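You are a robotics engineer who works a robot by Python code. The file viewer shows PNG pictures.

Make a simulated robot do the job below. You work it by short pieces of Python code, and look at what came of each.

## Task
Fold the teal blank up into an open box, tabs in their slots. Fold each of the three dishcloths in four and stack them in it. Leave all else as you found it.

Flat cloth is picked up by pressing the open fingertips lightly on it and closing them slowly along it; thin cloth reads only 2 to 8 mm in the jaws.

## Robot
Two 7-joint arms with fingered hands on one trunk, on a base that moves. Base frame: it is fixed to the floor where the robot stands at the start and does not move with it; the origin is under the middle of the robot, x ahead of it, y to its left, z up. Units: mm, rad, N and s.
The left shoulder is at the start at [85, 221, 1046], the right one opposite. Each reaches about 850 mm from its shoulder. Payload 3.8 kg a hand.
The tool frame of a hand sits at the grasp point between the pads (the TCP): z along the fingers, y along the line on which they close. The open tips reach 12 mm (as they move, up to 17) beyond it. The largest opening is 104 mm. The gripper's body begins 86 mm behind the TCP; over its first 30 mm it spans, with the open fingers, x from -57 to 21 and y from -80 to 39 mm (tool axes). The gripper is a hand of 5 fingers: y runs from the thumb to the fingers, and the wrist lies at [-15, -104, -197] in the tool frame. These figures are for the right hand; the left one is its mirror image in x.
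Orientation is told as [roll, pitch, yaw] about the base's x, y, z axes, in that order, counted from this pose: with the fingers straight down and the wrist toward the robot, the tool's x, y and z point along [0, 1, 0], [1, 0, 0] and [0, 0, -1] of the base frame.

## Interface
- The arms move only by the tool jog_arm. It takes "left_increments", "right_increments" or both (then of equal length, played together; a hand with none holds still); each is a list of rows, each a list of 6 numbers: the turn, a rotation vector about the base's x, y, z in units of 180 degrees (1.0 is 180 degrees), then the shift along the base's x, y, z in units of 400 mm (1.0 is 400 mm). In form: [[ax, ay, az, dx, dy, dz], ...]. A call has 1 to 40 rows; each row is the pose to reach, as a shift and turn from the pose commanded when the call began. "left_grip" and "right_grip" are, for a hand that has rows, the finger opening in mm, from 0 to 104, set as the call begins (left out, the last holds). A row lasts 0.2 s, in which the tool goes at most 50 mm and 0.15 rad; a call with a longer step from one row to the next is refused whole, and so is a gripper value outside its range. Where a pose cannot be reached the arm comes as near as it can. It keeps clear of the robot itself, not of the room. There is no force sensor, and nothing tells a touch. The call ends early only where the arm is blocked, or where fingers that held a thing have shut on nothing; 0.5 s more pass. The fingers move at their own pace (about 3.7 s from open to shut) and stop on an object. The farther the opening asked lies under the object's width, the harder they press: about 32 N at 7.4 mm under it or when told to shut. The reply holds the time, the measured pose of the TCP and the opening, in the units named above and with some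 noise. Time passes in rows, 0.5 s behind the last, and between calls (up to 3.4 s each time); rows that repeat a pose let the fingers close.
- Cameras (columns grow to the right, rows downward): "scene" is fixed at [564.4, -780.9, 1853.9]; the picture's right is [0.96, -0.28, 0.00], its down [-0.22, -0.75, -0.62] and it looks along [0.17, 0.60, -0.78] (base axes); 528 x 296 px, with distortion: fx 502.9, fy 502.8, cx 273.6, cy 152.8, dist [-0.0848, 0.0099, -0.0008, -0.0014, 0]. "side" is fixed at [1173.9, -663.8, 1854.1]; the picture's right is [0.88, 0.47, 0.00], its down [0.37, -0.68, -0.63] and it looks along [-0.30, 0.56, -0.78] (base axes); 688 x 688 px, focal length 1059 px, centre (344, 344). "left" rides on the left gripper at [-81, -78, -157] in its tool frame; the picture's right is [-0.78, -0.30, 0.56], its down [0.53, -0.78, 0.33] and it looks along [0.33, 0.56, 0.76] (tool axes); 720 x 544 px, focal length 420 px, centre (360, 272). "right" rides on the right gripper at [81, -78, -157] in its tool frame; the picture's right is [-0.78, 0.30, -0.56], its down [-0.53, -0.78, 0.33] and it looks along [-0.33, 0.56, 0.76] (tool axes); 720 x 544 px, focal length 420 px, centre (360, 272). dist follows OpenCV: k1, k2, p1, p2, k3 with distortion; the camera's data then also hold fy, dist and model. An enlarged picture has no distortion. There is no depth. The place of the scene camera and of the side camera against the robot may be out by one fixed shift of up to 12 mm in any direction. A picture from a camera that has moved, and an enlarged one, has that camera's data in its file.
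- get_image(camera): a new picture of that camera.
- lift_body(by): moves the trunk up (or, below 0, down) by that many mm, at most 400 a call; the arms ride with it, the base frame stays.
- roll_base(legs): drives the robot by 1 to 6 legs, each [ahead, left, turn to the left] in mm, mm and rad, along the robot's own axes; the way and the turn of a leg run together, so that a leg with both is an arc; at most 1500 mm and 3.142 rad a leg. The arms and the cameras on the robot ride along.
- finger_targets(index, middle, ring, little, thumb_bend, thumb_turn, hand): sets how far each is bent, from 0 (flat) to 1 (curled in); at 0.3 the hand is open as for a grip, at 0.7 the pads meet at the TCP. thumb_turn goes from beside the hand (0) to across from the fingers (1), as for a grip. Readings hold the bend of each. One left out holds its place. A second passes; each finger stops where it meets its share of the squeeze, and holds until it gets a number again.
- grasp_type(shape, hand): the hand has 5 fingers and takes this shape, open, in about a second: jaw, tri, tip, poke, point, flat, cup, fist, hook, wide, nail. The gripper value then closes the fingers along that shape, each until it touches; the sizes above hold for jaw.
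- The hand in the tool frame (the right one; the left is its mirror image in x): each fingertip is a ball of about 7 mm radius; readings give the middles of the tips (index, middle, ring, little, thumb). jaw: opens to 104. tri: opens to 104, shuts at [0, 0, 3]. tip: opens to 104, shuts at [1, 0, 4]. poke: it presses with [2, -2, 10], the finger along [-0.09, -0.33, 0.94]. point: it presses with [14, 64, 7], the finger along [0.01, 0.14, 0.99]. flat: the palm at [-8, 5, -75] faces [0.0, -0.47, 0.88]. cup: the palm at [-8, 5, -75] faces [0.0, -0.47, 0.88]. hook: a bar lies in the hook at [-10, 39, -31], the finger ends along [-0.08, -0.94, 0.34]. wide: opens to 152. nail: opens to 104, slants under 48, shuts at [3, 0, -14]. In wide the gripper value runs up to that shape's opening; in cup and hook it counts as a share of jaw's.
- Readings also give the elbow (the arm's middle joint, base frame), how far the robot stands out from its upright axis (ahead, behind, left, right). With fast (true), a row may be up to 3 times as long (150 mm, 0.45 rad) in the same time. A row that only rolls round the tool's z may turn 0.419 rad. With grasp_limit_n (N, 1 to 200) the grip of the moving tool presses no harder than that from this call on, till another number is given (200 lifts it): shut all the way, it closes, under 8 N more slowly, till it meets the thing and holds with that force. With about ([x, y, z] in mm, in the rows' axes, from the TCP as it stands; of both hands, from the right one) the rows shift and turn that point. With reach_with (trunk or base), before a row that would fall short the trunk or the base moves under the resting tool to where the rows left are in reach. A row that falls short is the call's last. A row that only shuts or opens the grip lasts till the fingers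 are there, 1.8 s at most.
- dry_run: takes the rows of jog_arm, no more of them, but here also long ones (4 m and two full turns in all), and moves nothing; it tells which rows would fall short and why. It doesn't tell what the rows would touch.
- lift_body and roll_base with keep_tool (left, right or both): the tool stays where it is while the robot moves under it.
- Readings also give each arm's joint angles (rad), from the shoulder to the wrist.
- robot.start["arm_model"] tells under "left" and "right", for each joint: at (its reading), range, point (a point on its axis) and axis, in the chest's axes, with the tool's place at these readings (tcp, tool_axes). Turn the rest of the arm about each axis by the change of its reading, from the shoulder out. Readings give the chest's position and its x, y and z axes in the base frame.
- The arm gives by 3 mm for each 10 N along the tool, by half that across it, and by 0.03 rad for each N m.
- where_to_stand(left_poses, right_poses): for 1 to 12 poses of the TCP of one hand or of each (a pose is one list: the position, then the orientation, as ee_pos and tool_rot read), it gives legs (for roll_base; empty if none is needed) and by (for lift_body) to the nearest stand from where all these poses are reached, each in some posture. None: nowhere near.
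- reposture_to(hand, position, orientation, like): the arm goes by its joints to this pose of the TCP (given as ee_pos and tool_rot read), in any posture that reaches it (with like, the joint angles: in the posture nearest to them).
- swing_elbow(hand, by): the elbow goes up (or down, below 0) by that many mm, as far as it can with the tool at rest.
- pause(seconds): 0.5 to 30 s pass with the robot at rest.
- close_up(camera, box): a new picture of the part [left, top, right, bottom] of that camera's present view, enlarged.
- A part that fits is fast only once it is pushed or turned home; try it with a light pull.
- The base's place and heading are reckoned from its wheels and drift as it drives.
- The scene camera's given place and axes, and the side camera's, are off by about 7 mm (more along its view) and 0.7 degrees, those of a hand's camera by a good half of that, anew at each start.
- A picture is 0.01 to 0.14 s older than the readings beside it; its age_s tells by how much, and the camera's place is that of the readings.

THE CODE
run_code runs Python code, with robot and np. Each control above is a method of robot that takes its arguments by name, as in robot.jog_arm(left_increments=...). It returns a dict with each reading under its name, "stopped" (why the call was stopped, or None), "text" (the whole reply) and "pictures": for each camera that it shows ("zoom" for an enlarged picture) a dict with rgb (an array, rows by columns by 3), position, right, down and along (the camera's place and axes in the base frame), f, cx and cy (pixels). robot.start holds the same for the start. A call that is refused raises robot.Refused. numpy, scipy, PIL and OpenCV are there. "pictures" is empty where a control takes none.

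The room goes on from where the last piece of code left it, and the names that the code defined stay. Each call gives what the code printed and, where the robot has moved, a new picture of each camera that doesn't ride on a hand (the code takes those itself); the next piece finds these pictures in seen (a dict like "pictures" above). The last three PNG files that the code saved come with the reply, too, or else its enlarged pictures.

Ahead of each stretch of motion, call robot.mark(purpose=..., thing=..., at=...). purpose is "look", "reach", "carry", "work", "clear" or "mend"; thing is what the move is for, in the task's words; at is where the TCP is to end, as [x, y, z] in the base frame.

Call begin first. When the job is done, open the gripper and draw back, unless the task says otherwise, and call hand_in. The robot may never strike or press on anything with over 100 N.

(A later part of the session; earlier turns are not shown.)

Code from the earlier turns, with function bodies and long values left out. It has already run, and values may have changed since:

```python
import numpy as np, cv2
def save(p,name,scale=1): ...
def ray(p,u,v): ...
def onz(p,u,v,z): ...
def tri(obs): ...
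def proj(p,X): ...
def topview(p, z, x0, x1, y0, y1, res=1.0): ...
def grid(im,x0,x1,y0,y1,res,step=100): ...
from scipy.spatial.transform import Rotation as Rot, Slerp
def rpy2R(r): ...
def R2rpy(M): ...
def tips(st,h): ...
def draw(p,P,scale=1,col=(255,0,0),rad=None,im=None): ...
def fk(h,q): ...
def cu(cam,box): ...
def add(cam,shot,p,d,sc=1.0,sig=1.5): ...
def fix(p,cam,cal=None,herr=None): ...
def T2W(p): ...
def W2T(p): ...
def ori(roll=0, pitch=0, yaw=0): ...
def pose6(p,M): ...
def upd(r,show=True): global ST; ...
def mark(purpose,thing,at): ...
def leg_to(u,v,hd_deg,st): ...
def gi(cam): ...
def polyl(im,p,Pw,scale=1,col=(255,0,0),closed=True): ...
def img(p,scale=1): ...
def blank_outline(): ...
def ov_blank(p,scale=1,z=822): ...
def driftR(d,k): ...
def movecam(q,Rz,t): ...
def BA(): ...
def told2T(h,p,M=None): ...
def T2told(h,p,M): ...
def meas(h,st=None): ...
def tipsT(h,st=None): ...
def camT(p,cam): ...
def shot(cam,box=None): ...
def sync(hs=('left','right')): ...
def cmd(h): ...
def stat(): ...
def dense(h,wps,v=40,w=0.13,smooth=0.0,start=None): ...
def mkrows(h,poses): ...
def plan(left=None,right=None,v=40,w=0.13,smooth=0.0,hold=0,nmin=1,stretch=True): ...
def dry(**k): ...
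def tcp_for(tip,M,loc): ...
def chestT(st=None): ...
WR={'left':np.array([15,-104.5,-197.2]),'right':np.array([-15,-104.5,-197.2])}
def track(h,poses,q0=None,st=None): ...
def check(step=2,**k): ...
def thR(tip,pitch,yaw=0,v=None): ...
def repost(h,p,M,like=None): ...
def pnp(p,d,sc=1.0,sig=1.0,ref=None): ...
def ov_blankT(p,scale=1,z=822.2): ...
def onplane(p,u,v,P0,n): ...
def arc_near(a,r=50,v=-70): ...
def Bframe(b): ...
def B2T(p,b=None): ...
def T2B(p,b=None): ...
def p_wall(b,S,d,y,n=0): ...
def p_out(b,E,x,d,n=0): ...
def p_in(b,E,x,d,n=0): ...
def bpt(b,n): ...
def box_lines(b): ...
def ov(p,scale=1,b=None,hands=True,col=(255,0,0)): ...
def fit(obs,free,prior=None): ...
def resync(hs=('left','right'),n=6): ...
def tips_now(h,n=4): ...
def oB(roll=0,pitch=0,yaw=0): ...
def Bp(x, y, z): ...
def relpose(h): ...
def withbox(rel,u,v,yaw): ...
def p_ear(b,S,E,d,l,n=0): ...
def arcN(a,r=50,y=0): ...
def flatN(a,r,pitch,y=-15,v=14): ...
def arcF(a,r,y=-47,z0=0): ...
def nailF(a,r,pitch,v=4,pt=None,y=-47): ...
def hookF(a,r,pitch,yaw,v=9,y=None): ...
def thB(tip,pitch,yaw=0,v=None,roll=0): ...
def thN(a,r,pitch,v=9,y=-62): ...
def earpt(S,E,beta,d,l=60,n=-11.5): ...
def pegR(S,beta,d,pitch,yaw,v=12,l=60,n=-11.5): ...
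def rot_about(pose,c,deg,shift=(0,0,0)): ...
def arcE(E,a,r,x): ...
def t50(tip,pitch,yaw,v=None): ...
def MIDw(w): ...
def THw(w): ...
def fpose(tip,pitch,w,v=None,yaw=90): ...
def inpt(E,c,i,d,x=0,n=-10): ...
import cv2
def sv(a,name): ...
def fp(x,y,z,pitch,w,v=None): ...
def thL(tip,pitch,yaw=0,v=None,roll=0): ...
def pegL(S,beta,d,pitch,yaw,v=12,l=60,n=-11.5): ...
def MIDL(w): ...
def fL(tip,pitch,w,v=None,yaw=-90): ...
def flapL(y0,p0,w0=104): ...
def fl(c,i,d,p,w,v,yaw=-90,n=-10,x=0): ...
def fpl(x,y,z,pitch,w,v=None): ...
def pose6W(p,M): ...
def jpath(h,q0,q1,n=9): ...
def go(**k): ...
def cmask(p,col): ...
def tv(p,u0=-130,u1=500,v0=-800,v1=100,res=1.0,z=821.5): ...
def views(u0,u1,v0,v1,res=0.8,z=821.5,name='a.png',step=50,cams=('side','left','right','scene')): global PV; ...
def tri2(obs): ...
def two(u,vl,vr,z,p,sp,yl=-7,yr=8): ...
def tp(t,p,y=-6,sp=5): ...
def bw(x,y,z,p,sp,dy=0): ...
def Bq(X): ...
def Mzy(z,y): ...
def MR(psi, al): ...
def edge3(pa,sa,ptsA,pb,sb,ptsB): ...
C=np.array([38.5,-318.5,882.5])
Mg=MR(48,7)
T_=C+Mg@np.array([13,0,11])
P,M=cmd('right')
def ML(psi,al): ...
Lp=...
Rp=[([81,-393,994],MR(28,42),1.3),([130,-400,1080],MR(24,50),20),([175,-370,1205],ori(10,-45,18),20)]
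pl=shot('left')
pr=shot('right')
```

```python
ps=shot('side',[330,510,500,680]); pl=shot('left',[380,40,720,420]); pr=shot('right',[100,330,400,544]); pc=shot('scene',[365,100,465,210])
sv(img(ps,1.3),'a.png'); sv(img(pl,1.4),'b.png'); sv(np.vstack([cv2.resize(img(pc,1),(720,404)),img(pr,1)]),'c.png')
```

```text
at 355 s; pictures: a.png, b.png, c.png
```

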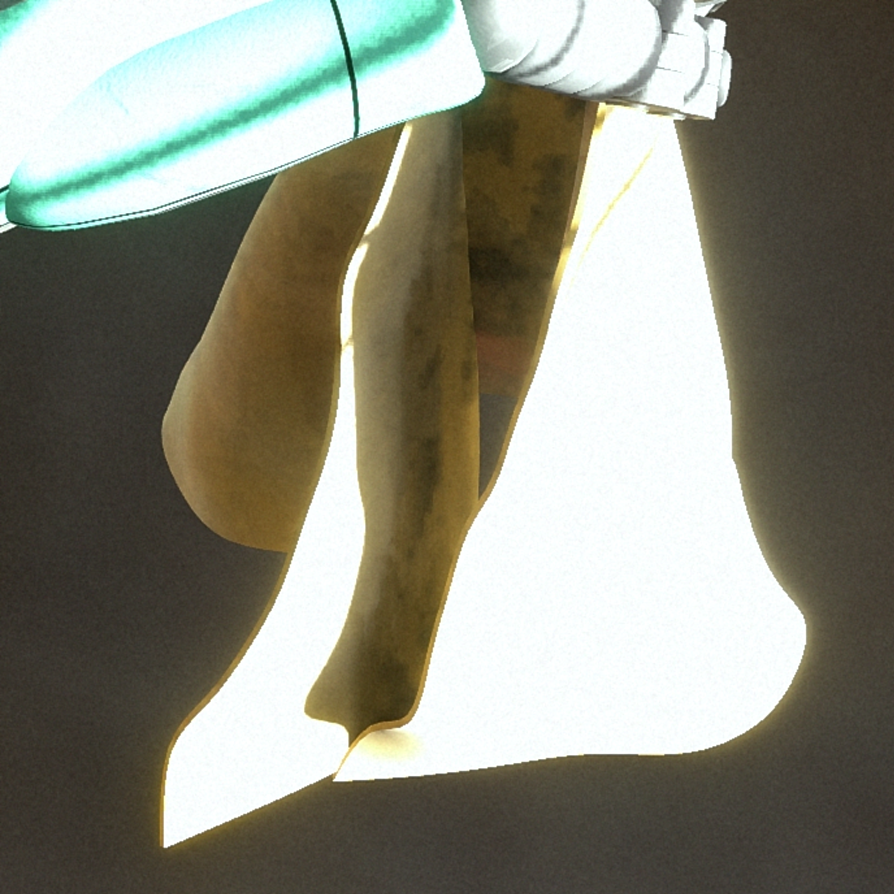

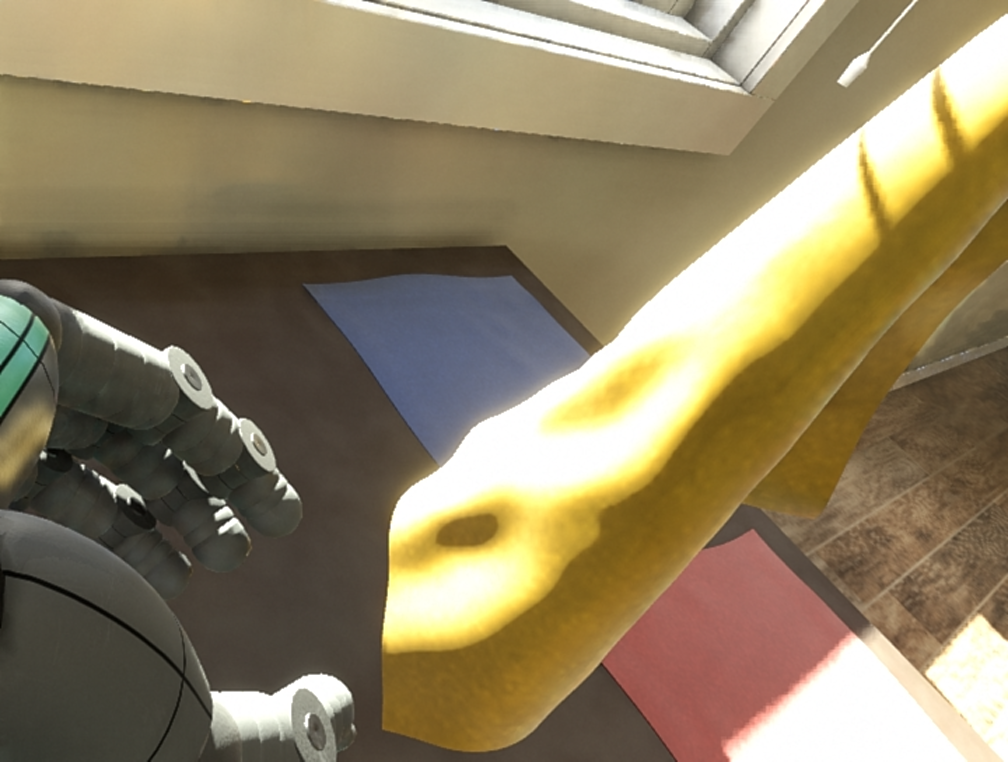

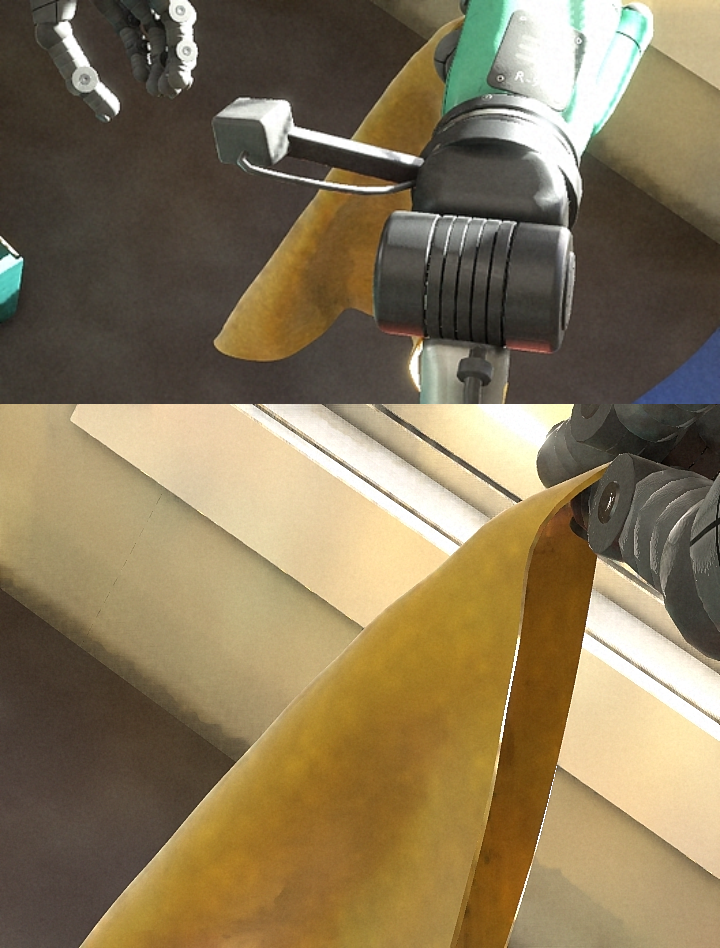

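```python
A_,e=tri2([(ps,(163,848),1.3),(pl,(822,516),1.4)]); print('A',A_,e)
print('lower edge'); edge3(pl,1.4,[(785,512),(748,502)],ps,1.3,[(163,848),(333,772),(400,740)])
print('free edge'); edge3(pl,1.4,[(850,455),(885,395),(940,325),(1000,262)],ps,1.3,[(163,848),(163,790),(175,740),(230,672),(275,595),(315,485),(333,420),(342,290),(375,200),(403,125)])
print('bottom',tri2([(pl,(383,728),1.4),(pc,(214*528/720,346*528/720),1)]))
```

```text
A [ 124.  -437.4  998.3] [1.0, 1.0]
lower edge
(785, 512) (array([ 131.9, -431. ,  991.6]), [0.1, 0.1])
(748, 502) (array([ 142.8, -423.2,  987. ]), [0.0, 0.0])
free edge
(850, 455) (array([ 133.5, -422. , 1027.5]), [0.1, 0.1])
(885, 395) (array([ 141.7, -416. , 1051.9]), [0.0, 0.0])
(940, 325) (array([ 147.3, -408.8, 1079.9]), [0.0, 0.0])
(1000, 262) (array([ 149. , -396.8, 1104.3]), [0.0, 0.0])
bottom (array([ 146.4, -298. ,  864.2]), [5.1, 5.1])
at 355 s; pictures: none, as the robot has not moved
```

```python
CAM={'left':np.array([-81,-78,-157.]),'right':np.array([81,-78,-157.])}
def caps(h,q,p,M):
    cp,cM=chestT(None); t,Mm,pts=fk(h,q); sh=cp+cM@pts[1]; el=cp+cM@pts[3]; wr=p+M@WR[h]; s=-1 if h=='right' else 1
    return [(sh,el,50),(el,wr,38),(wr,p+M@np.array([s*17,-20,-100]),48),(p+M@np.array([s*17,-10,-90]),p+M@np.array([s*10,0,-15]),35),(p+M@CAM[h],wr+M@np.array([0,20,40]),25)]
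def segd(a,b,c,d):
    t=np.linspace(0,1,15)[:,None]; A=a+t*(b-a); B=c+t*(d-c); return np.linalg.norm(A[:,None]-B[None],axis=2).min()
def clear(cl,cr): return min(segd(a,b,c,d)-r1-r2 for a,b,r1 in cl for c,d,r2 in cr)
PR,MRn=cmd('right'); A0=np.array(A_); w0=np.array([0.72,0.55,-0.43]); e0=np.array([0.28,0.42,0.86]); y0=np.cross(w0,-e0)
def Rz(d): return Rot.from_euler('z',d,degrees=True).as_matrix()
for d in (-20,-35,-50,-65):
  for pr_ in ([230,-330,1200],[270,-400,1200],[230,-420,1200]):
    pr_=np.array(pr_,float); Mr=Rz(d)@MRn; oR=track('right',plan(right=[(pr_,Mr)],v=60,w=0.3)['right'])[-1]
    out=[]
    for dl in (0,-25):
        Ml=Rz(d+dl)@Mzy(w0,y0); pl_=pr_+Rz(d)@(A0-PR)+Ml@np.array([-12,0,10])
        oL=track('left',plan(left=[(pl_,Ml)],v=60,w=0.3)['left'])[-1]
        out.append((dl,round(oL[1],1),oL[0].round(1).tolist(),round(clear(caps('left',oL[0],pl_,Ml),caps('right',oR[0],pr_,Mr)))))
    print(d,pr_,round(oR[1],1),oR[2].round(),out)
```

```text
-20 [ 230. -330. 1200.] 0.0 [-150. -555. 1046.] [(0, np.float64(80.1), [1.2, -0.4, -1.1, 0.9, -0.4, -2.0, 3.0], 19), (-25, np.float64(4.4), [1.3, -0.4, -1.3, 0.9, -0.1, -1.8, 3.0], -4)]
-20 [ 270. -400. 1200.] 0.0 [-157. -581. 1055.] [(0, np.float64(141.9), [1.3, -0.4, -1.2, 0.9, -0.2, -1.9, 3.0], 28), (-25, np.float64(67.4), [1.4, -0.4, -1.4, 0.8, 0.0, -1.6, 3.0], 17)]
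-20 [ 230. -420. 1200.] 0.0 [-179. -609. 1044.] [(0, np.float64(146.2), [1.2, -0.4, -1.2, 1.0, -0.2, -2.0, 3.0], 28), (-25, np.float64(71.3), [1.3, -0.4, -1.3, 1.0, -0.1, -1.7, 3.0], 7)]
-35 [ 230. -330. 1200.] 0.0 [-135. -522. 1054.] [(0, np.float64(17.3), [1.2, -0.4, -1.2, 0.9, -0.3, -1.9, 3.0], -3), (-25, np.float64(0.0), [0.9, -0.3, -1.0, 1.3, -0.6, -1.6, 2.6], -8)]
-35 [ 270. -400. 1200.] 0.0 [-143. -552. 1058.] [(0, np.float64(79.5), [1.3, -0.4, -1.3, 0.9, -0.1, -1.8, 3.0], 5), (-25, np.float64(7.5), [1.4, -0.4, -1.5, 0.8, 0.2, -1.5, 3.0], -1)]
-35 [ 230. -420. 1200.] 0.0 [-161. -580. 1045.] [(0, np.float64(83.9), [1.2, -0.4, -1.3, 1.0, -0.2, -1.9, 3.0], 1), (-25, np.float64(10.7), [1.4, -0.4, -1.5, 0.9, 0.1, -1.6, 3.0], -13)]
-50 [ 230. -330. 1200.] 0.0 [-122. -486. 1073.] [(0, np.float64(0.0), [0.9, -0.3, -0.9, 1.3, -0.7, -1.7, 2.7], -23), (-25, np.float64(0.0), [0.8, -0.1, -0.9, 1.6, -0.4, -1.4, 2.4], 13)]
-50 [ 270. -400. 1200.] 0.0 [-127. -518. 1073.] [(0, np.float64(18.4), [1.4, -0.4, -1.4, 0.8, 0.0, -1.6, 3.0], -5), (-25, np.float64(0.0), [1.0, -0.3, -1.0, 1.2, -0.4, -1.3, 2.5], 6)]
-50 [ 230. -420. 1200.] 0.0 [-141. -547. 1057.] [(0, np.float64(22.1), [1.3, -0.4, -1.4, 1.0, -0.1, -1.8, 3.0], -22), (-25, np.float64(0.0), [0.9, -0.3, -1.0, 1.3, -0.4, -1.4, 2.5], -2)]
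-65 [ 230. -330. 1200.] 0.0 [-114. -443. 1096.] [(0, np.float64(0.0), [0.8, -0.1, -0.9, 1.6, -0.5, -1.6, 2.4], -10), (-25, np.float64(0.0), [0.8, 0.1, -0.9, 1.8, -0.1, -1.2, 2.2], 12)]
-65 [ 270. -400. 1200.] 0.0 [-114. -479. 1097.] [(0, np.float64(0.0), [1.0, -0.3, -1.0, 1.1, -0.5, -1.5, 2.6], -7), (-25, np.float64(0.0), [0.9, -0.1, -0.9, 1.4, -0.2, -1.1, 2.2], 20)]
-65 [ 230. -420. 1200.] 0.0 [-124. -509. 1077.] [(0, np.float64(0.0), [0.9, -0.3, -1.0, 1.2, -0.5, -1.5, 2.6], -25), (-25, np.float64(0.0), [0.9, -0.1, -0.9, 1.5, -0.3, -1.2, 2.3], 9)]
at 355 s; pictures: none, as the robot has not moved
```

```python
res_=[]
for d in (-45,-60,-75):
  for pr_ in ([250,-280,1210],[280,-330,1210],[280,-250,1210]):
    pr_=np.array(pr_,float); Mr=Rz(d)@MRn; oR=track('right',plan(right=[(pr_,Mr)],v=80,w=0.4)['right'])[-1]
    for be in (25,45):
      for dl in (-10,-25):
        z_=np.cos(np.radians(be))*w0+np.sin(np.radians(be))*e0
        Ml=Rz(d+dl)@Mzy(z_,y0); pl_=pr_+Rz(d)@(A0-PR+11*(w0+e0))
        oL=track('left',plan(left=[(pl_,Ml)],v=80,w=0.4)['left'])[-1]
        res_.append((round(clear(caps('left',oL[0],pl_,Ml),caps('right',oR[0],pr_,Mr))),d,pr_.tolist(),be,dl,round(oR[1],1),round(oR[3]),round(oL[1],1),oL[0].round(1).tolist(),oL[2].round().tolist(),(pl_+Ml@WR['left']).round().tolist()))
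for r_ in sorted([x for x in res_ if x[5]<1 and x[7]<1],reverse=True)[:16]: print(r_)
```

```text
(133, -75, [250.0, -280.0, 1210.0], 45, -25, np.float64(0.1), 600, np.float64(0.0), [0.8, 0.5, -1.1, 1.6, 2.1, 0.6, 0.5], [-215.0, 96.0, 973.0], [-8.0, -159.0, 951.0])
(131, -75, [280.0, -330.0, 1210.0], 45, -25, np.float64(0.1), 600, np.float64(0.0), [0.9, 0.3, -1.2, 1.4, 2.1, 0.6, 0.5], [-186.0, 45.0, 980.0], [22.0, -209.0, 951.0])
(124, -60, [280.0, -250.0, 1210.0], 45, -25, np.float64(0.1), 589, np.float64(0.2), [0.3, -0.3, -0.3, 1.5, 1.7, 0.2, -0.1], [-310.0, -98.0, 904.0], [-1.0, -200.0, 951.0])
(117, -75, [250.0, -280.0, 1210.0], 45, -10, np.float64(0.1), 600, np.float64(0.3), [0.2, -0.3, -0.3, 1.6, 1.7, 0.2, -0.1], [-336.0, -111.0, 900.0], [-27.0, -212.0, 951.0])
(114, -75, [280.0, -330.0, 1210.0], 45, -10, np.float64(0.1), 600, np.float64(0.2), [0.4, -0.4, -0.3, 1.4, 1.3, 0.3, 0.2], [-301.0, -138.0, 923.0], [3.0, -262.0, 951.0])
(111, -60, [250.0, -280.0, 1210.0], 45, -25, np.float64(0.0), 548, np.float64(0.3), [0.2, -0.4, -0.3, 1.6, 1.5, 0.2, -0.0], [-344.0, -138.0, 909.0], [-31.0, -230.0, 951.0])
(108, -60, [280.0, -250.0, 1210.0], 45, -10, np.float64(0.1), 589, np.float64(0.1), [0.4, -0.4, -0.3, 1.4, 1.3, 0.5, 0.2], [-311.0, -138.0, 919.0], [-5.0, -256.0, 951.0])
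(107, -60, [280.0, -330.0, 1210.0], 45, -25, np.float64(0.0), 550, np.float64(0.1), [0.4, -0.4, -0.4, 1.3, 1.3, 0.3, 0.2], [-297.0, -139.0, 925.0], [-1.0, -280.0, 951.0])
(103, -45, [280.0, -250.0, 1210.0], 45, -25, np.float64(0.0), 545, np.float64(0.1), [0.4, -0.4, -0.3, 1.4, 1.3, 0.6, 0.2], [-303.0, -139.0, 922.0], [-4.0, -274.0, 951.0])
(88, -60, [250.0, -280.0, 1210.0], 45, -10, np.float64(0.0), 548, np.float64(0.1), [0.3, -0.4, -0.4, 1.4, 1.3, 0.6, 0.2], [-328.0, -141.0, 915.0], [-35.0, -286.0, 951.0])
(81, -75, [250.0, -280.0, 1210.0], 25, -25, np.float64(0.1), 600, np.float64(0.0), [0.4, -0.1, -0.3, 1.8, 0.1, -0.6, 1.6], [-299.0, -42.0, 897.0], [-8.0, -142.0, 1014.0])
(80, -75, [280.0, -330.0, 1210.0], 25, -25, np.float64(0.1), 600, np.float64(0.0), [0.5, -0.2, -0.3, 1.6, -0.0, -0.5, 1.6], [-270.0, -78.0, 915.0], [22.0, -192.0, 1014.0])
(76, -60, [280.0, -250.0, 1210.0], 25, -25, np.float64(0.1), 589, np.float64(0.0), [0.4, -0.3, -0.3, 1.7, -0.5, -0.5, 1.9], [-304.0, -99.0, 906.0], [-5.0, -184.0, 1014.0])
(67, -75, [250.0, -280.0, 1210.0], 25, -10, np.float64(0.1), 600, np.float64(0.0), [0.3, -0.3, -0.3, 1.8, -0.5, -0.6, 2.0], [-325.0, -102.0, 900.0], [-31.0, -196.0, 1014.0])
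(66, -75, [280.0, -330.0, 1210.0], 25, -10, np.float64(0.1), 600, np.float64(0.1), [0.4, -0.3, -0.4, 1.5, -0.7, -0.6, 2.2], [-289.0, -119.0, 919.0], [-1.0, -246.0, 1014.0])
(63, -60, [280.0, -250.0, 1210.0], 25, -10, np.float64(0.1), 589, np.float64(0.1), [0.4, -0.3, -0.4, 1.6, -1.0, -0.8, 2.5], [-293.0, -102.0, 911.0], [-13.0, -241.0, 1014.0])
at 355 s; pictures: none, as the robot has not moved
```

```python
for z in (975,990,1005): 
    B_=onz(ps,333/1.3,780/1.3,z); print(z,B_.round(),'rel A (w,e,y)',np.round([(B_-A0)@w0,(B_-A0)@e0,(B_-A0)@y0]),'dist to pinch',np.linalg.norm(B_-PR).round(),np.linalg.norm(A0-PR).round())
d=-75; pr_=np.array([255,-320,1210.]); Mr=Rz(d)@MRn
z_=np.cos(np.radians(20))*w0+np.sin(np.radians(20))*e0; Ml=Rz(d-20)@Mzy(z_,y0); pl_=pr_+Rz(d)@(A0-PR+11*(w0+e0)); print(pl_,Ml.round(2))
Lp=[(pl_-Ml[:,2]*75+[0,20,0],Ml)]; Rp=[(pr_,Mr)]
check(step=2,left=Lp,right=Rp)
PL_=plan(left=Lp,right=Rp); oL=track('left',PL_['left']); oR=track('right',PL_['right'])
print([round(clear(caps('left',a[0],*pa),caps('right',b[0],*pb))) for a,b,pa,pb in zip(oL,oR,PL_['left'],PL_['right'])])
print(dry(left=Lp,right=Rp))
```

```text
975 [ 152. -415.  975.] rel A (w,e,y) [42. -3.  2.] dist to pinch 235.0 223.0
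990 [ 152. -421.  990.] rel A (w,e,y) [32.  7. -5.] dist to pinch 222.0 223.0
1005 [ 151. -427. 1005.] rel A (w,e,y) [ 22.  18. -11.] dist to pinch 209.0 223.0
[ 189.9 -296.  1008. ] [[-0.2  0.8  0.6]
 [-0.   0.6 -0.8]
 [-1.  -0.1 -0.1]]
left
  0 [ 163. -188. 1001.] [1.08, 0.72, -0.94, 1.46, 1.85, -0.7, 0.45] err 0.0 elb [-199.  160. 1050.] d 502
  2 [ 160. -193. 1004.] [1.04, 0.8, -1.0, 1.62, 1.64, -0.47, 0.79] err 0.0 elb [-216.  177. 1050.] d 470
  4 [ 157. -199. 1007.] [0.89, 0.79, -0.88, 1.76, 1.09, -0.41, 1.36] err 0.0 elb [-234.  176. 1024.] d 441
  6 [ 153. -204. 1010.] [0.64, 0.64, -0.64, 1.88, 0.61, -0.54, 1.69] err 0.0 elb [-258.  144.  970.] d 415
  8 [ 150. -210. 1013.] [0.48, 0.44, -0.51, 1.96, 0.26, -0.66, 1.87] err 0.0 elb [-283.   97.  927.] d 396
  10 [ 147. -215. 1016.] [0.36, 0.24, -0.46, 2.0, -0.06, -0.75, 2.0] err 0.0 elb [-306.   42.  899.] d 385
right
  0 [ 182. -365. 1205.] [1.02, 0.63, -0.43, 1.96, 0.58, -1.04, 0.56] err 0.0 elb [-188. -619. 1042.] d 396
  2 [ 197. -356. 1206.] [1.08, 0.5, -0.53, 1.94, 0.21, -1.23, 0.75] err 0.0 elb [-165. -583. 1042.] d 400
  4 [ 211. -347. 1207.] [1.17, 0.36, -0.65, 1.84, -0.08, -1.42, 0.89] err 0.0 elb [-142. -542. 1052.] d 424
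  6 [ 226. -338. 1208.] [1.27, 0.21, -0.76, 1.65, -0.31, -1.58, 1.0] err 0.0 elb [-124. -498. 1072.] d 465
  8 [ 240. -329. 1209.] [1.38, 0.05, -0.83, 1.36, -0.47, -1.71, 1.12] err 0.0 elb [-112. -449. 1102.] d 520
  10 [ 255. -320. 1210.] [1.53, -0.16, -0.86, 0.91, -0.57, -1.77, 1.26] err 0.0 elb [-113. -388. 1146.] d 583
[230, 225, 210, 183, 161, 144, 136, 127, 108, 99, 89]
11 rows: every row is in reach
left fingertips at the last pose, as now bent (base frame): [[959.0, -138.0, 1018.0], [956.0, -139.0, 1001.0], [950.0, -138.0, 986.0], [938.0, -132.0, 972.0], [934.0, -180.0, 1019.0]]
right fingertips at the last pose, as now bent (base frame): [[1098.0, -200.0, 1213.0], [1086.0, -213.0, 1208.0], [1078.0, -228.0, 1208.0], [1064.0, -240.0, 1217.0], [1089.0, -204.0, 1212.0]]
{'stopped': None, 'text': 'every row is in reach\nleft fingertips at the last pose, as now bent (base frame): [[959.0, -138.0, 1018.0], [956.0, -139.0, 1001.0], [950.0, -138.0, 986.0], [938.0, -132.0, 972.0], [934.0, -180.0, 1019.0]]\nright fingertips at the last pose, as now bent (base frame): [[1098.0, -200.0, 1213.0], [1086.0, -213.0, 1208.0], [1078.0, -228.0, 1208.0], [1064.0, -240.0, 1217.0], [1089.0, -204.0, 1212.0]]', 'every row is in reach': '', 'left fingertips at the last pose, as now bent (base frame)': [[959.0, -138.0, 1018.0], [956.0, -139.0, 1001.0], [950.0, -138.0, 986.0], [938.0, -132.0, 972.0], [934.0, -180.0, 1019.0]], 'right fingertips at the last pose, as now bent (base frame)': [[1098.0, -200.0, 1213.0], [1086.0, -213.0, 1208.0], [1078.0, -228.0, 1208.0], [1064.0, -240.0, 1217.0], [1089.0, -204.0, 1212.0]], 'pictures': {}}
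at 357 s; pictures: scene, side
```

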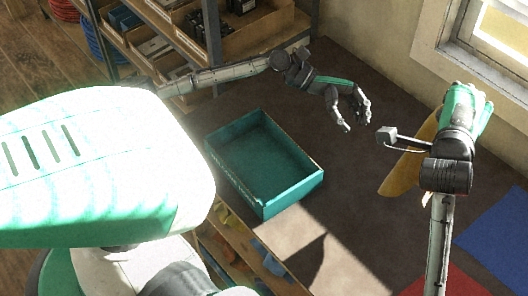

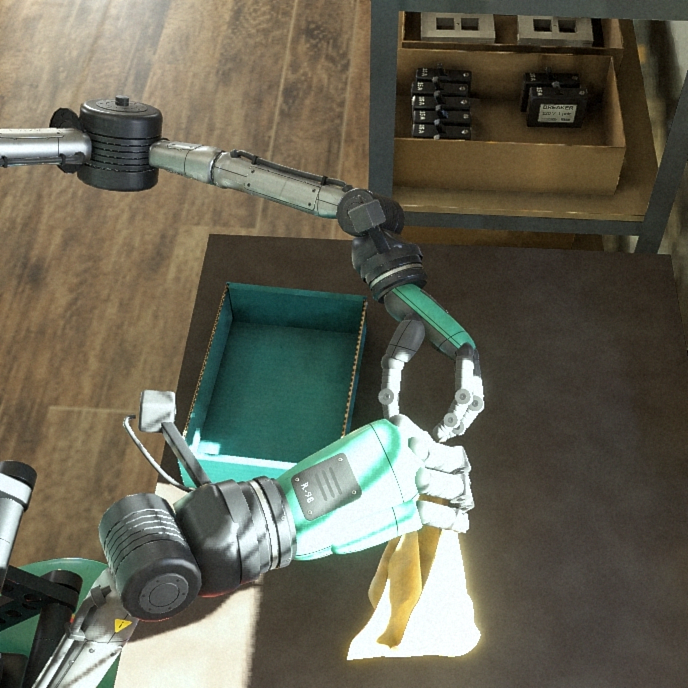

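```python
mark('reach','yellow dishcloth',pl_)
go(left=Lp,right=Rp,w=0.1)
pl=shot('left'); pr=shot('right'); sv(ov(pl,1.3),'a.png'); sv(ov(shot('side',[300,380,600,680]),1.3),'b.png'); sv(img(shot('scene',[310,40,490,220]),2),'c.png')
```

```text
left T [ 147.  -215.2 1016.5] [-83.8   8.4  36.6] lag [0.5 0.2 0.4] [ 0.  -0.1  0.2] w 35.0 wide [0.57, 0.57, 0.57, 0.57, 0.57, 1.0] q [0.41, 0.34, -0.54, 2.01, -0.1, -0.76, 2.15] elb [-292.   61.  910.]
right T [ 255.8 -320.  1210.4] [ 10.1 -45.  -56.9] lag [ 0.8 -0.   0.4] [ 0.  -0.1  0.1] w 0.0 wide [0.68, 0.72, 0.72, 0.72, 0.71, 1.0] q [1.58, -0.13, -0.95, 0.88, -0.46, -1.78, 1.31] elb [-108. -399. 1159.]
t 360.8 base T [-438.7 -242.1] 0.4 chest [-435.4 -244.2 1175.1] bow 6.7 [-247.0, 209.0]
at 362 s; pictures: scene, side, a.png, b.png, c.png
```

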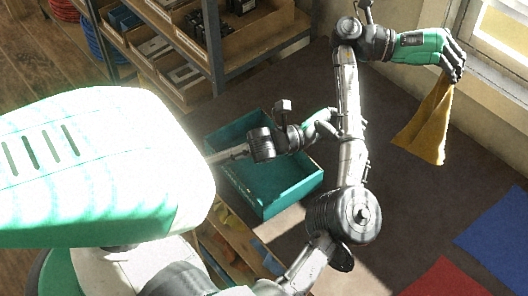

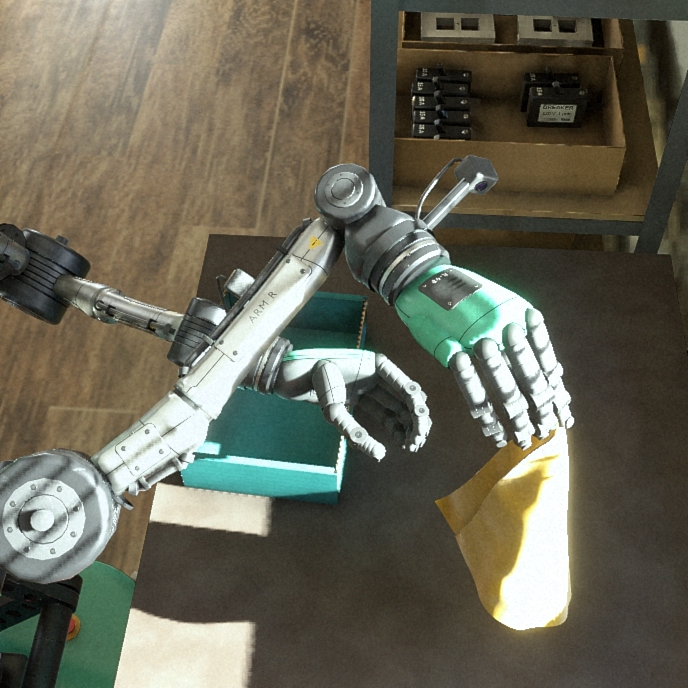

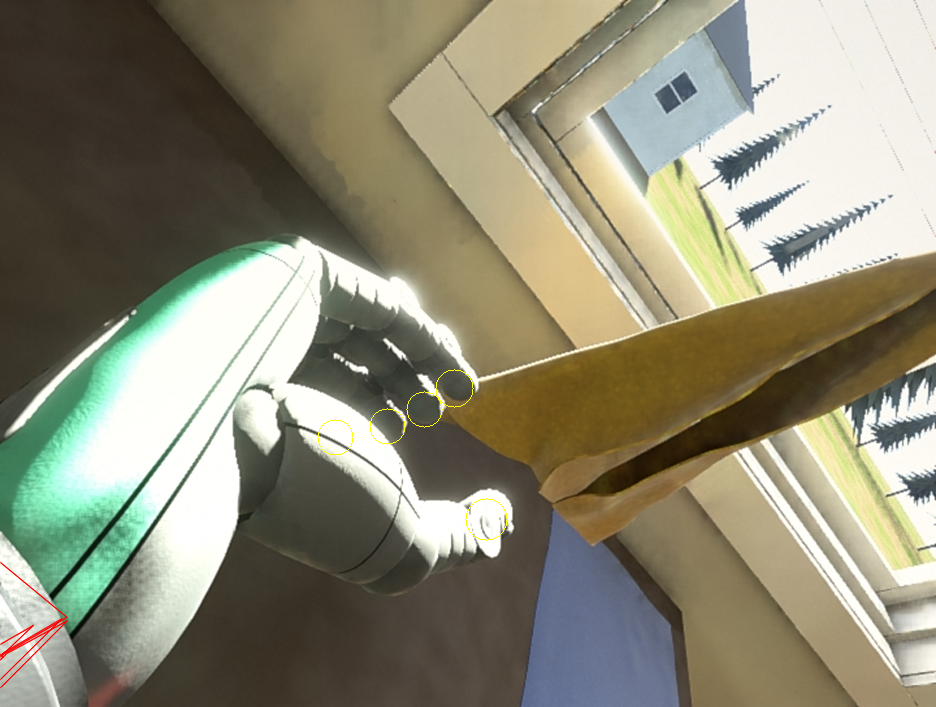

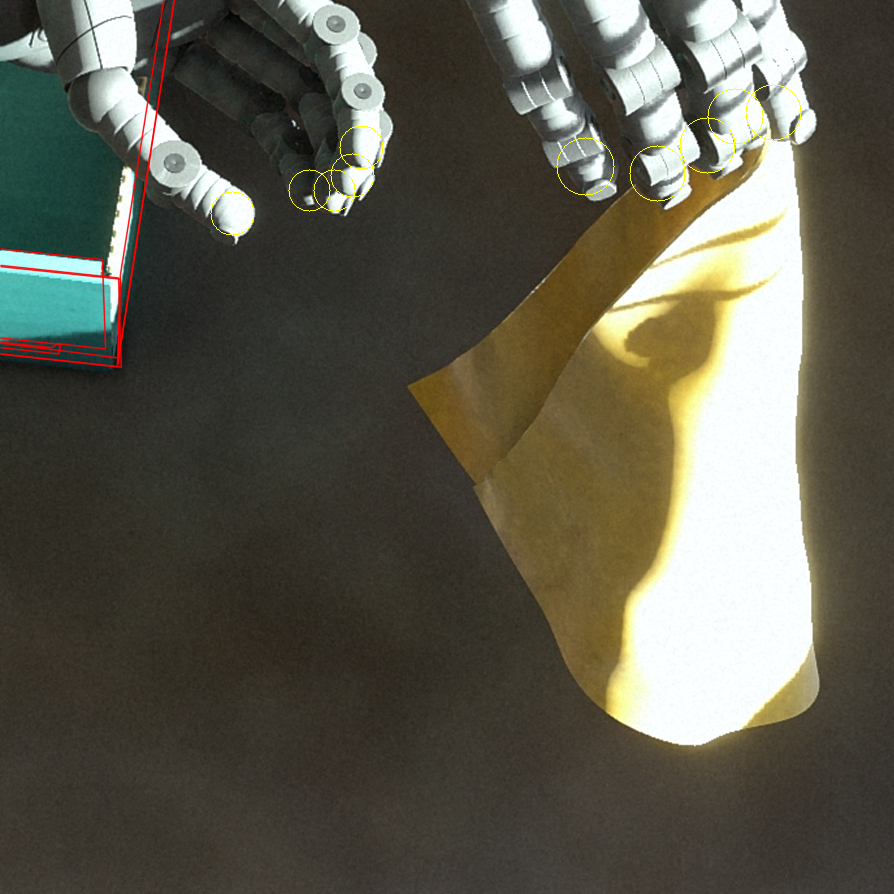

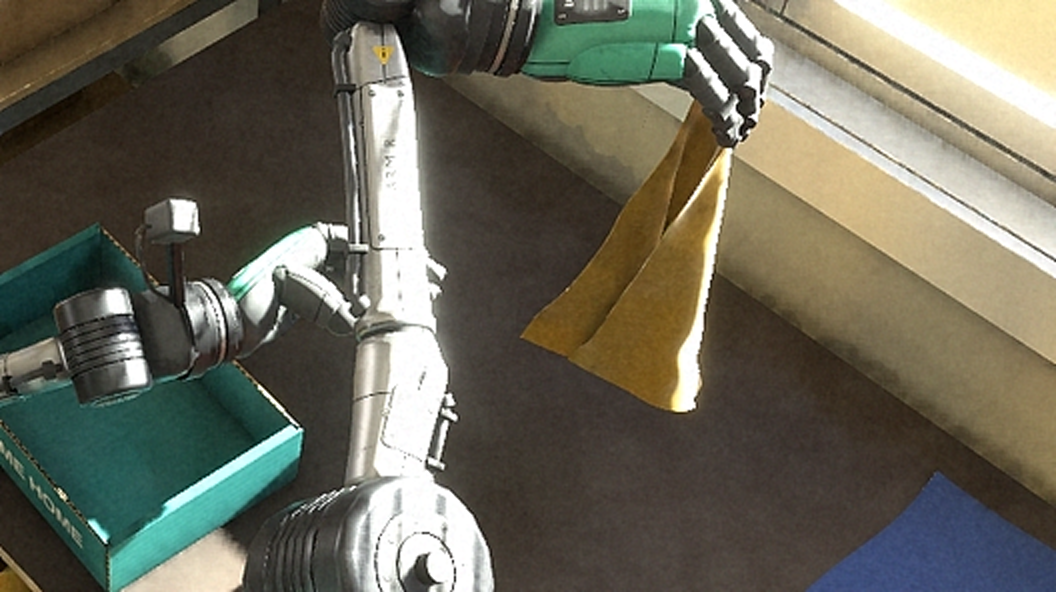

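```python
ps=shot('side',[410,440,530,560]); pl=shot('left',[370,290,570,440]); pc=shot('scene',[375,100,455,175])
sv(img(ps,1.2),'a.png'); sv(img(pl,1.2),'b.png'); sv(img(pc,1.6),'c.png')
```

```text
at 364 s; pictures: a.png, b.png, c.png
```

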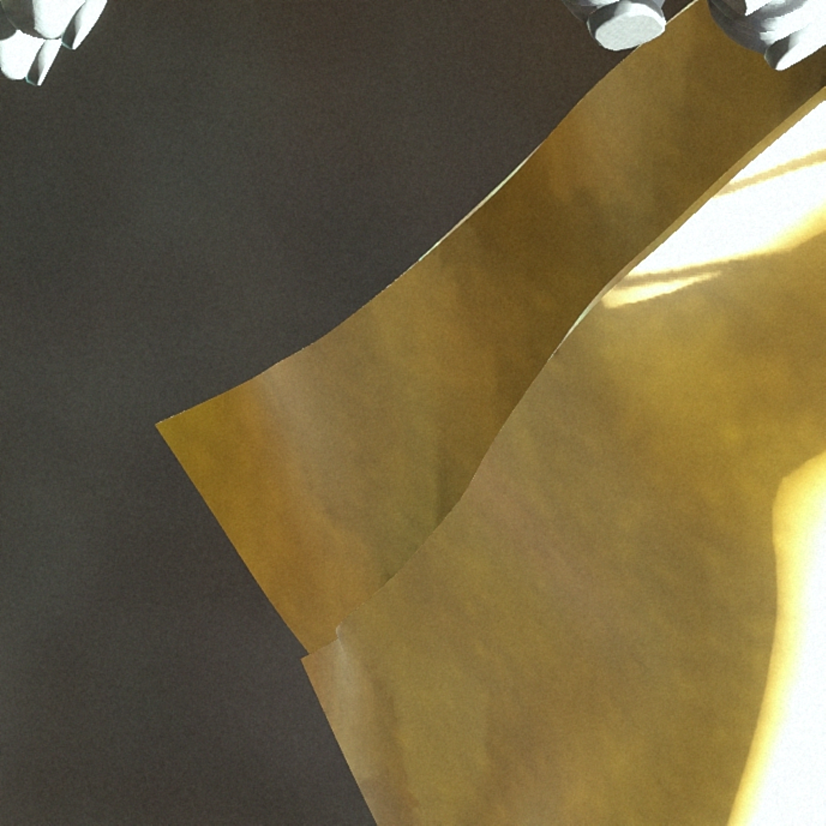

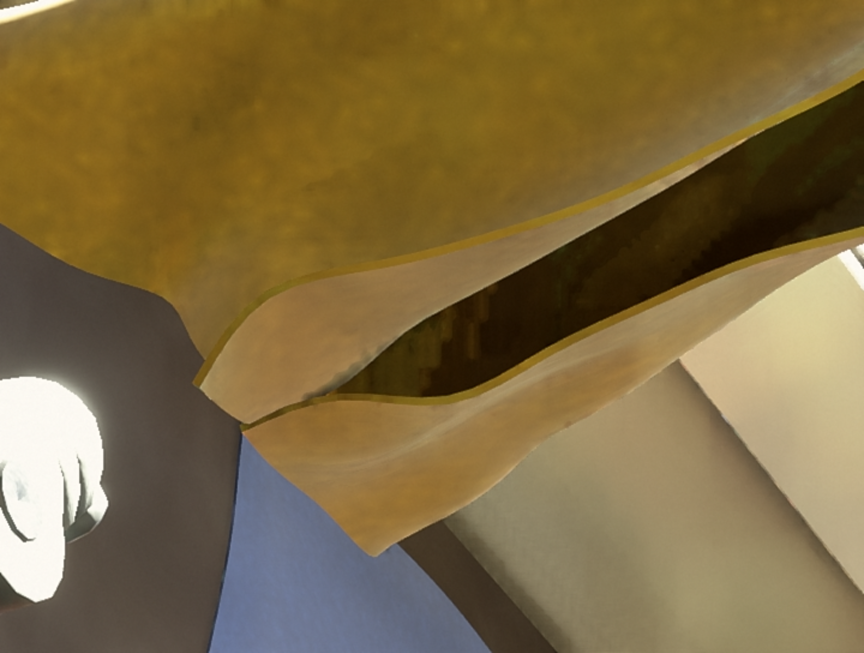

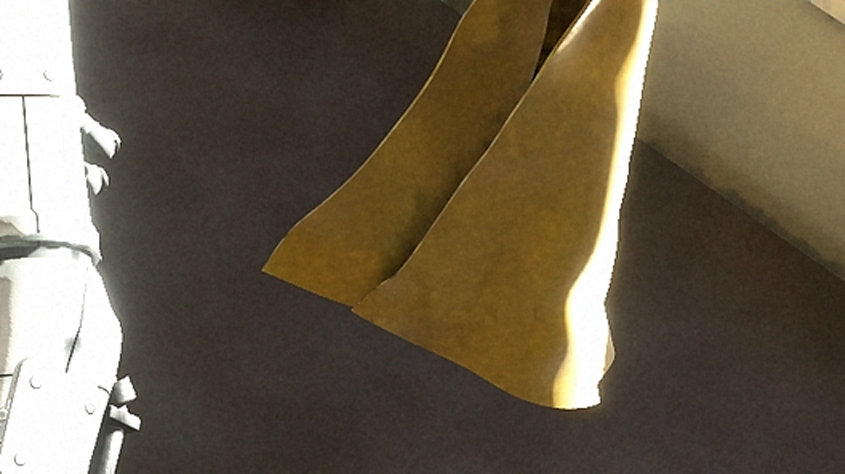

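```python
A1,e=tri2([(ps,(156,424),1.2),(pl,(196,384),1.2),(pc,(262,270),1.6)]); print('A',A1,e,tri2([(ps,(156,424),1.2),(pl,(196,384),1.2)]))
B1,e=tri2([(ps,(302,658),1.2),(pl,(242,429),1.2),(pc,(351,311),1.6)]); print('B',B1,e)
print('up edge'); edge3(pl,1.2,[(230,330),(272,292),(360,267),(470,241)],ps,1.2,[(156,424),(250,380),(325,335),(420,260),(530,157),(600,80)])
print('low edge'); edge3(pl,1.2,[(220,405),(241,423)],ps,1.2,[(156,424),(310,655),(380,760)])
print('low edge'); edge3(pc,1.6,[(300,286),(350,305)],ps,1.2,[(156,424),(310,655),(380,760)])
print(cmd('left')[1].round(2))
```

```text
A [ 182.2 -273.2 1003.3] [0.9, 1.7, 1.1] (array([ 182.8, -273.5, 1003.8]), [1.2, 1.2])
B [ 202.6 -299.9  989.6] [0.8, 2.0, 1.5]
up edge
(230, 330) (array([ 190.7, -272.2, 1009.3]), [0.1, 0.1])
(272, 292) (array([ 195.5, -272.6, 1015.5]), [0.0, 0.0])
(360, 267) (array([ 198.5, -276.6, 1026.7]), [0.0, 0.0])
(470, 241) (array([ 201.6, -281.8, 1040.2]), [0.1, 0.1])
low edge
(220, 405) (array([ 181.8, -275.9, 1006.2]), [0.0, 0.0])
(241, 423) (array([ 192. , -288.3,  999.8]), [0.0, 0.0])
low edge
(300, 286) (array([ 190.7, -283.8,  996.3]), [0.0, 0.0])
(350, 305) (array([ 202.1, -298.3,  990.1]), [0.0, 0.0])
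[[-0.2  0.8  0.6]
 [-0.   0.6 -0.8]
 [-1.  -0.1 -0.1]]
at 364 s; pictures: none, as the robot has not moved
```

```python
Ml2=Mzy(cmd('left')[1][:,2],[0.72,0.65,-0.22]); T2_=np.array([194,-280,1009.])
mark('reach','yellow dishcloth',T2_)
go(left=[(T2_-Ml2[:,2]*35,Ml2,18),(T2_,Ml2,9)],smooth=0.5)
sv(ov(shot('left',[280,250,520,450]),1.2),'b.png'); sv(ov(shot('side',[400,440,520,560]),1.2),'a.png')
```

```text
left T [ 194.7 -280.1 1009. ] [-83.7  13.3  37.2] lag [ 0.7 -0.1  0. ] [ 0.  -0.1  0.2] w 35.0 wide [0.57, 0.57, 0.57, 0.57, 0.57, 1.0] q [0.64, 0.2, -0.7, 1.73, -0.17, -0.8, 2.34] elb [-234.   20.  931.]
right T [ 256.  -319.9 1210. ] [ 10.  -45.  -56.8] lag [1.  0.1 0. ] [0.  0.  0.2] w 0.0 wide [0.68, 0.72, 0.72, 0.72, 0.71, 1.0] q [1.58, -0.13, -0.95, 0.89, -0.46, -1.78, 1.31] elb [-108. -400. 1158.]
t 365.5 base T [-438.6 -242. ] 0.4 chest [-435.4 -244.1 1175.3] bow 6.7 [-247.0, 209.0]
at 366 s; pictures: scene, side, b.png, a.png
```

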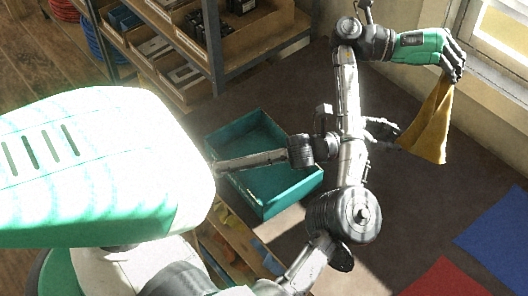

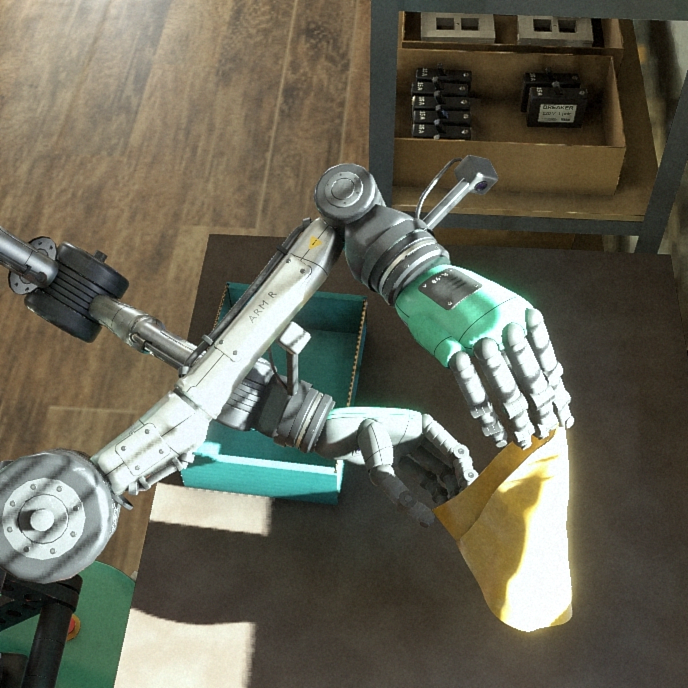

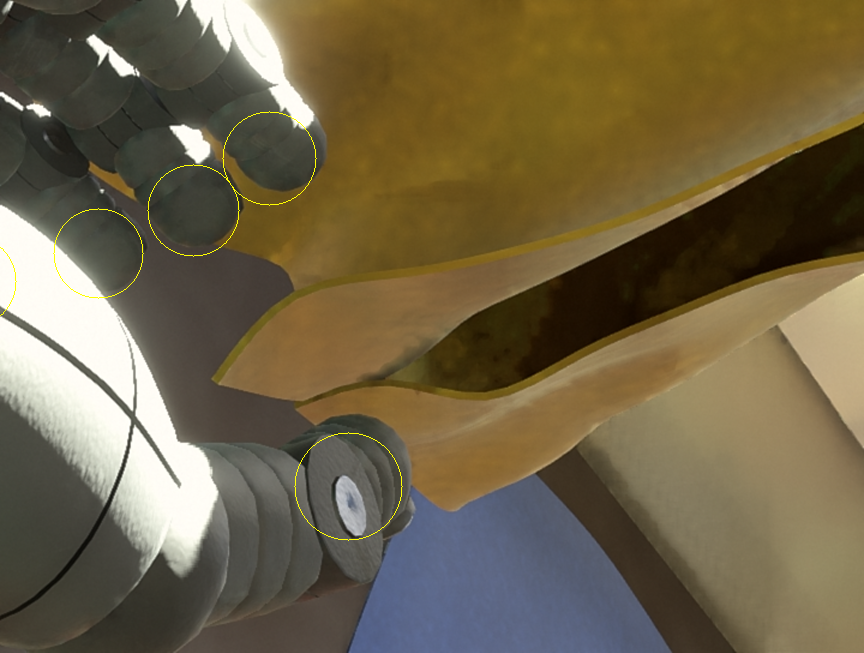

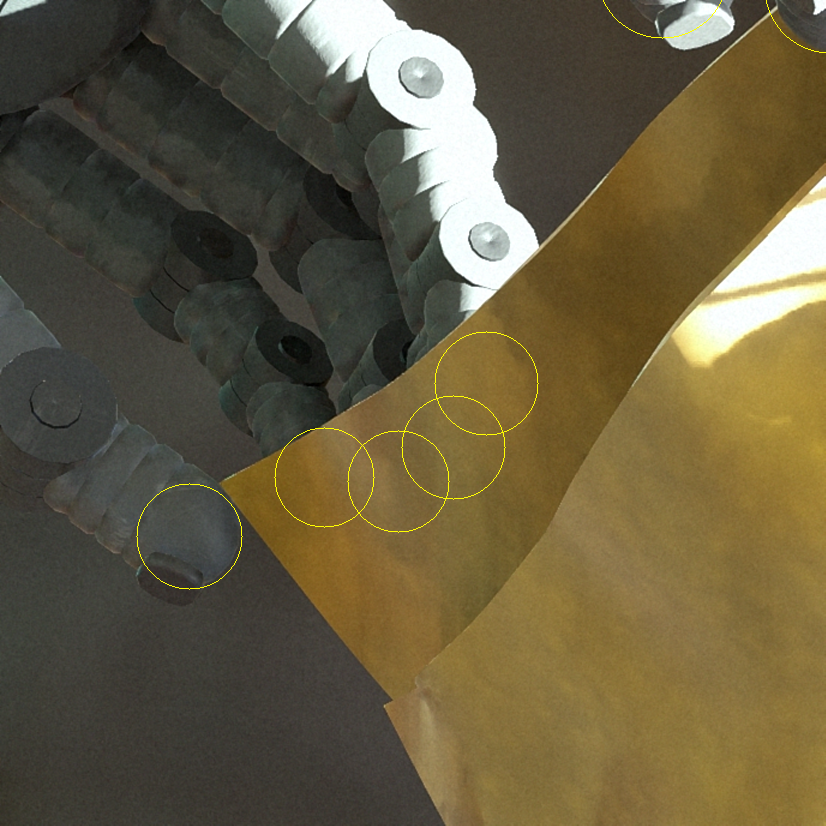

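```python
P,M=cmd('left'); mark('mend','yellow dishcloth',[30,-252,1085])
go(left=[(P,M)],lg=0,nmin=6,show=False); stat()
sv(ov(shot('left',[280,250,520,450]),1.2),'b.png')
def lerpM(A,B,t): return A@Rot.from_rotvec(t*Rot.from_matrix(A.T@B).as_rotvec()).as_matrix()
MLh=ori(0,-22,-5)@Rot.from_euler('y',0).as_matrix(); MLh=Rot.from_euler('x',-14,degrees=True).as_matrix()@MLh; MRh=ori(0,-22,4)
print(MLh.round(2))
PL0,ML0=cmd('left'); PR0,MR0=cmd('right'); c0=(PL0+PR0)/2; d0=PR0-PL0; c1=np.array([30,-363,1088.]); d1=np.array([0,-220,0.])
Lp=[];Rp=[]
N=20
for i in range(1,N+1):
    t=i/N; s=t*t*(3-2*t)*0.5+t*0.5
    dd=(1-s)*d0+s*d1; dd*= ((1-s)*np.linalg.norm(d0)+s*220-25*np.sin(np.pi*s))/np.linalg.norm(dd); c=(1-s)*c0+s*c1+np.array([0,0,15*np.sin(np.pi*s)])
    Lp.append((c-dd/2,lerpM(ML0,MLh,max(0,(s-0.1)/0.9)))); Rp.append((c+dd/2,lerpM(MR0,MRh,min(1,s/0.8))))
oL=track('left',Lp); oR=track('right',Rp)
for a,b,pa,pb in list(zip(oL,oR,Lp,Rp))[::2]+[(oL[-1],oR[-1],Lp[-1],Rp[-1])]: print(pa[0].round(),a[0].round(1).tolist(),round(a[1],1),pb[0].round(),b[0].round(1).tolist(),round(b[1],1),b[2].round(),round(b[3]),round(clear(caps('left',a[0],*pa),caps('right',b[0],*pb))))
```

```text
left T [ 194.6 -279.8 1009.3] [-83.7  13.3  37.2] lag [0.6 0.2 0.3] [ 0.  -0.1  0.2] w 0.0 wide [0.71, 0.71, 0.72, 0.72, 0.7, 1.0] q [0.64, 0.2, -0.7, 1.73, -0.17, -0.8, 2.34] elb [-234.   20.  931.]
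right T [ 255.8 -319.7 1209.9] [ 10.  -45.1 -56.8] lag [ 0.8  0.3 -0.1] [-0.1 -0.1  0.2] w 0.0 wide [0.68, 0.72, 0.72, 0.72, 0.71, 1.0] q [1.58, -0.13, -0.95, 0.89, -0.46, -1.78, 1.31] elb [-108. -400. 1158.]
t 368.5 base T [-438.6 -242. ] 0.4 chest [-435.5 -244.  1175.3] bow 6.7 [-247.0, 209.0]
[[ 0.1  0.9  0.4]
 [ 1.   0.  -0.3]
 [-0.2  0.4 -0.9]]
[ 189. -279. 1011.] [0.6, 0.2, -0.7, 1.8, -0.2, -0.8, 2.3] 0.0 [ 249. -325. 1209.] [1.5, -0.1, -0.9, 1.0, -0.5, -1.8, 1.3] 0.0 [-109. -409. 1144.] 570 63
[ 175. -276. 1018.] [0.6, 0.2, -0.7, 1.8, -0.1, -0.8, 2.3] 0.0 [ 233. -338. 1206.] [1.4, 0.0, -0.9, 1.3, -0.5, -1.8, 1.1] 0.0 [-109. -439. 1118.] 535 69
[ 159. -271. 1027.] [0.7, 0.3, -0.7, 1.9, -0.1, -0.9, 2.2] 0.0 [ 211. -354. 1201.] [1.3, 0.1, -0.8, 1.5, -0.4, -1.8, 1.0] 0.0 [-115. -468. 1089.] 493 69
[ 140. -265. 1038.] [0.7, 0.4, -0.8, 2.0, 0.0, -1.0, 2.1] 0.0 [ 187. -374. 1193.] [1.2, 0.2, -0.7, 1.7, -0.3, -1.8, 0.8] 0.0 [-127. -496. 1062.] 447 72
[ 120. -260. 1050.] [0.8, 0.5, -0.8, 2.1, 0.1, -1.1, 1.9] 0.0 [ 159. -396. 1180.] [1.1, 0.3, -0.5, 1.9, -0.2, -1.8, 0.7] 0.0 [-144. -522. 1037.] 403 57
[ 100. -255. 1062.] [0.9, 0.5, -0.8, 2.1, 0.2, -1.3, 1.8] 0.0 [ 130. -416. 1162.] [1.0, 0.4, -0.4, 2.1, 0.0, -1.8, 0.6] 0.0 [-165. -548. 1015.] 365 49
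[  81. -252. 1072.] [1.0, 0.5, -0.9, 2.2, 0.3, -1.4, 1.6] 0.0 [ 102. -434. 1143.] [0.9, 0.4, -0.3, 2.2, 0.3, -1.8, 0.5] 0.0 [-190. -574.  998.] 337 54
[  63. -251. 1079.] [1.1, 0.5, -0.9, 2.2, 0.3, -1.5, 1.5] 0.0 [  76. -449. 1123.] [0.8, 0.5, -0.1, 2.3, 0.5, -1.8, 0.4] 0.0 [-216. -596.  986.] 319 67
[  47. -251. 1084.] [1.1, 0.5, -1.0, 2.2, 0.4, -1.6, 1.4] 0.0 [  54. -461. 1106.] [0.7, 0.6, -0.0, 2.4, 0.5, -1.7, 0.4] 0.0 [-243. -610.  972.] 294 63
[  35. -252. 1087.] [1.2, 0.5, -1.0, 2.3, 0.4, -1.6, 1.3] 0.0 [  36. -470. 1093.] [0.5, 0.6, 0.0, 2.4, 0.5, -1.7, 0.4] 0.0 [-267. -617.  961.] 275 61
[  30. -253. 1088.] [1.2, 0.5, -1.0, 2.3, 0.4, -1.7, 1.3] 0.0 [  30. -473. 1088.] [0.5, 0.6, 0.1, 2.4, 0.5, -1.7, 0.4] 0.0 [-276. -618.  956.] 268 60
at 369 s; pictures: scene, side, b.png
```

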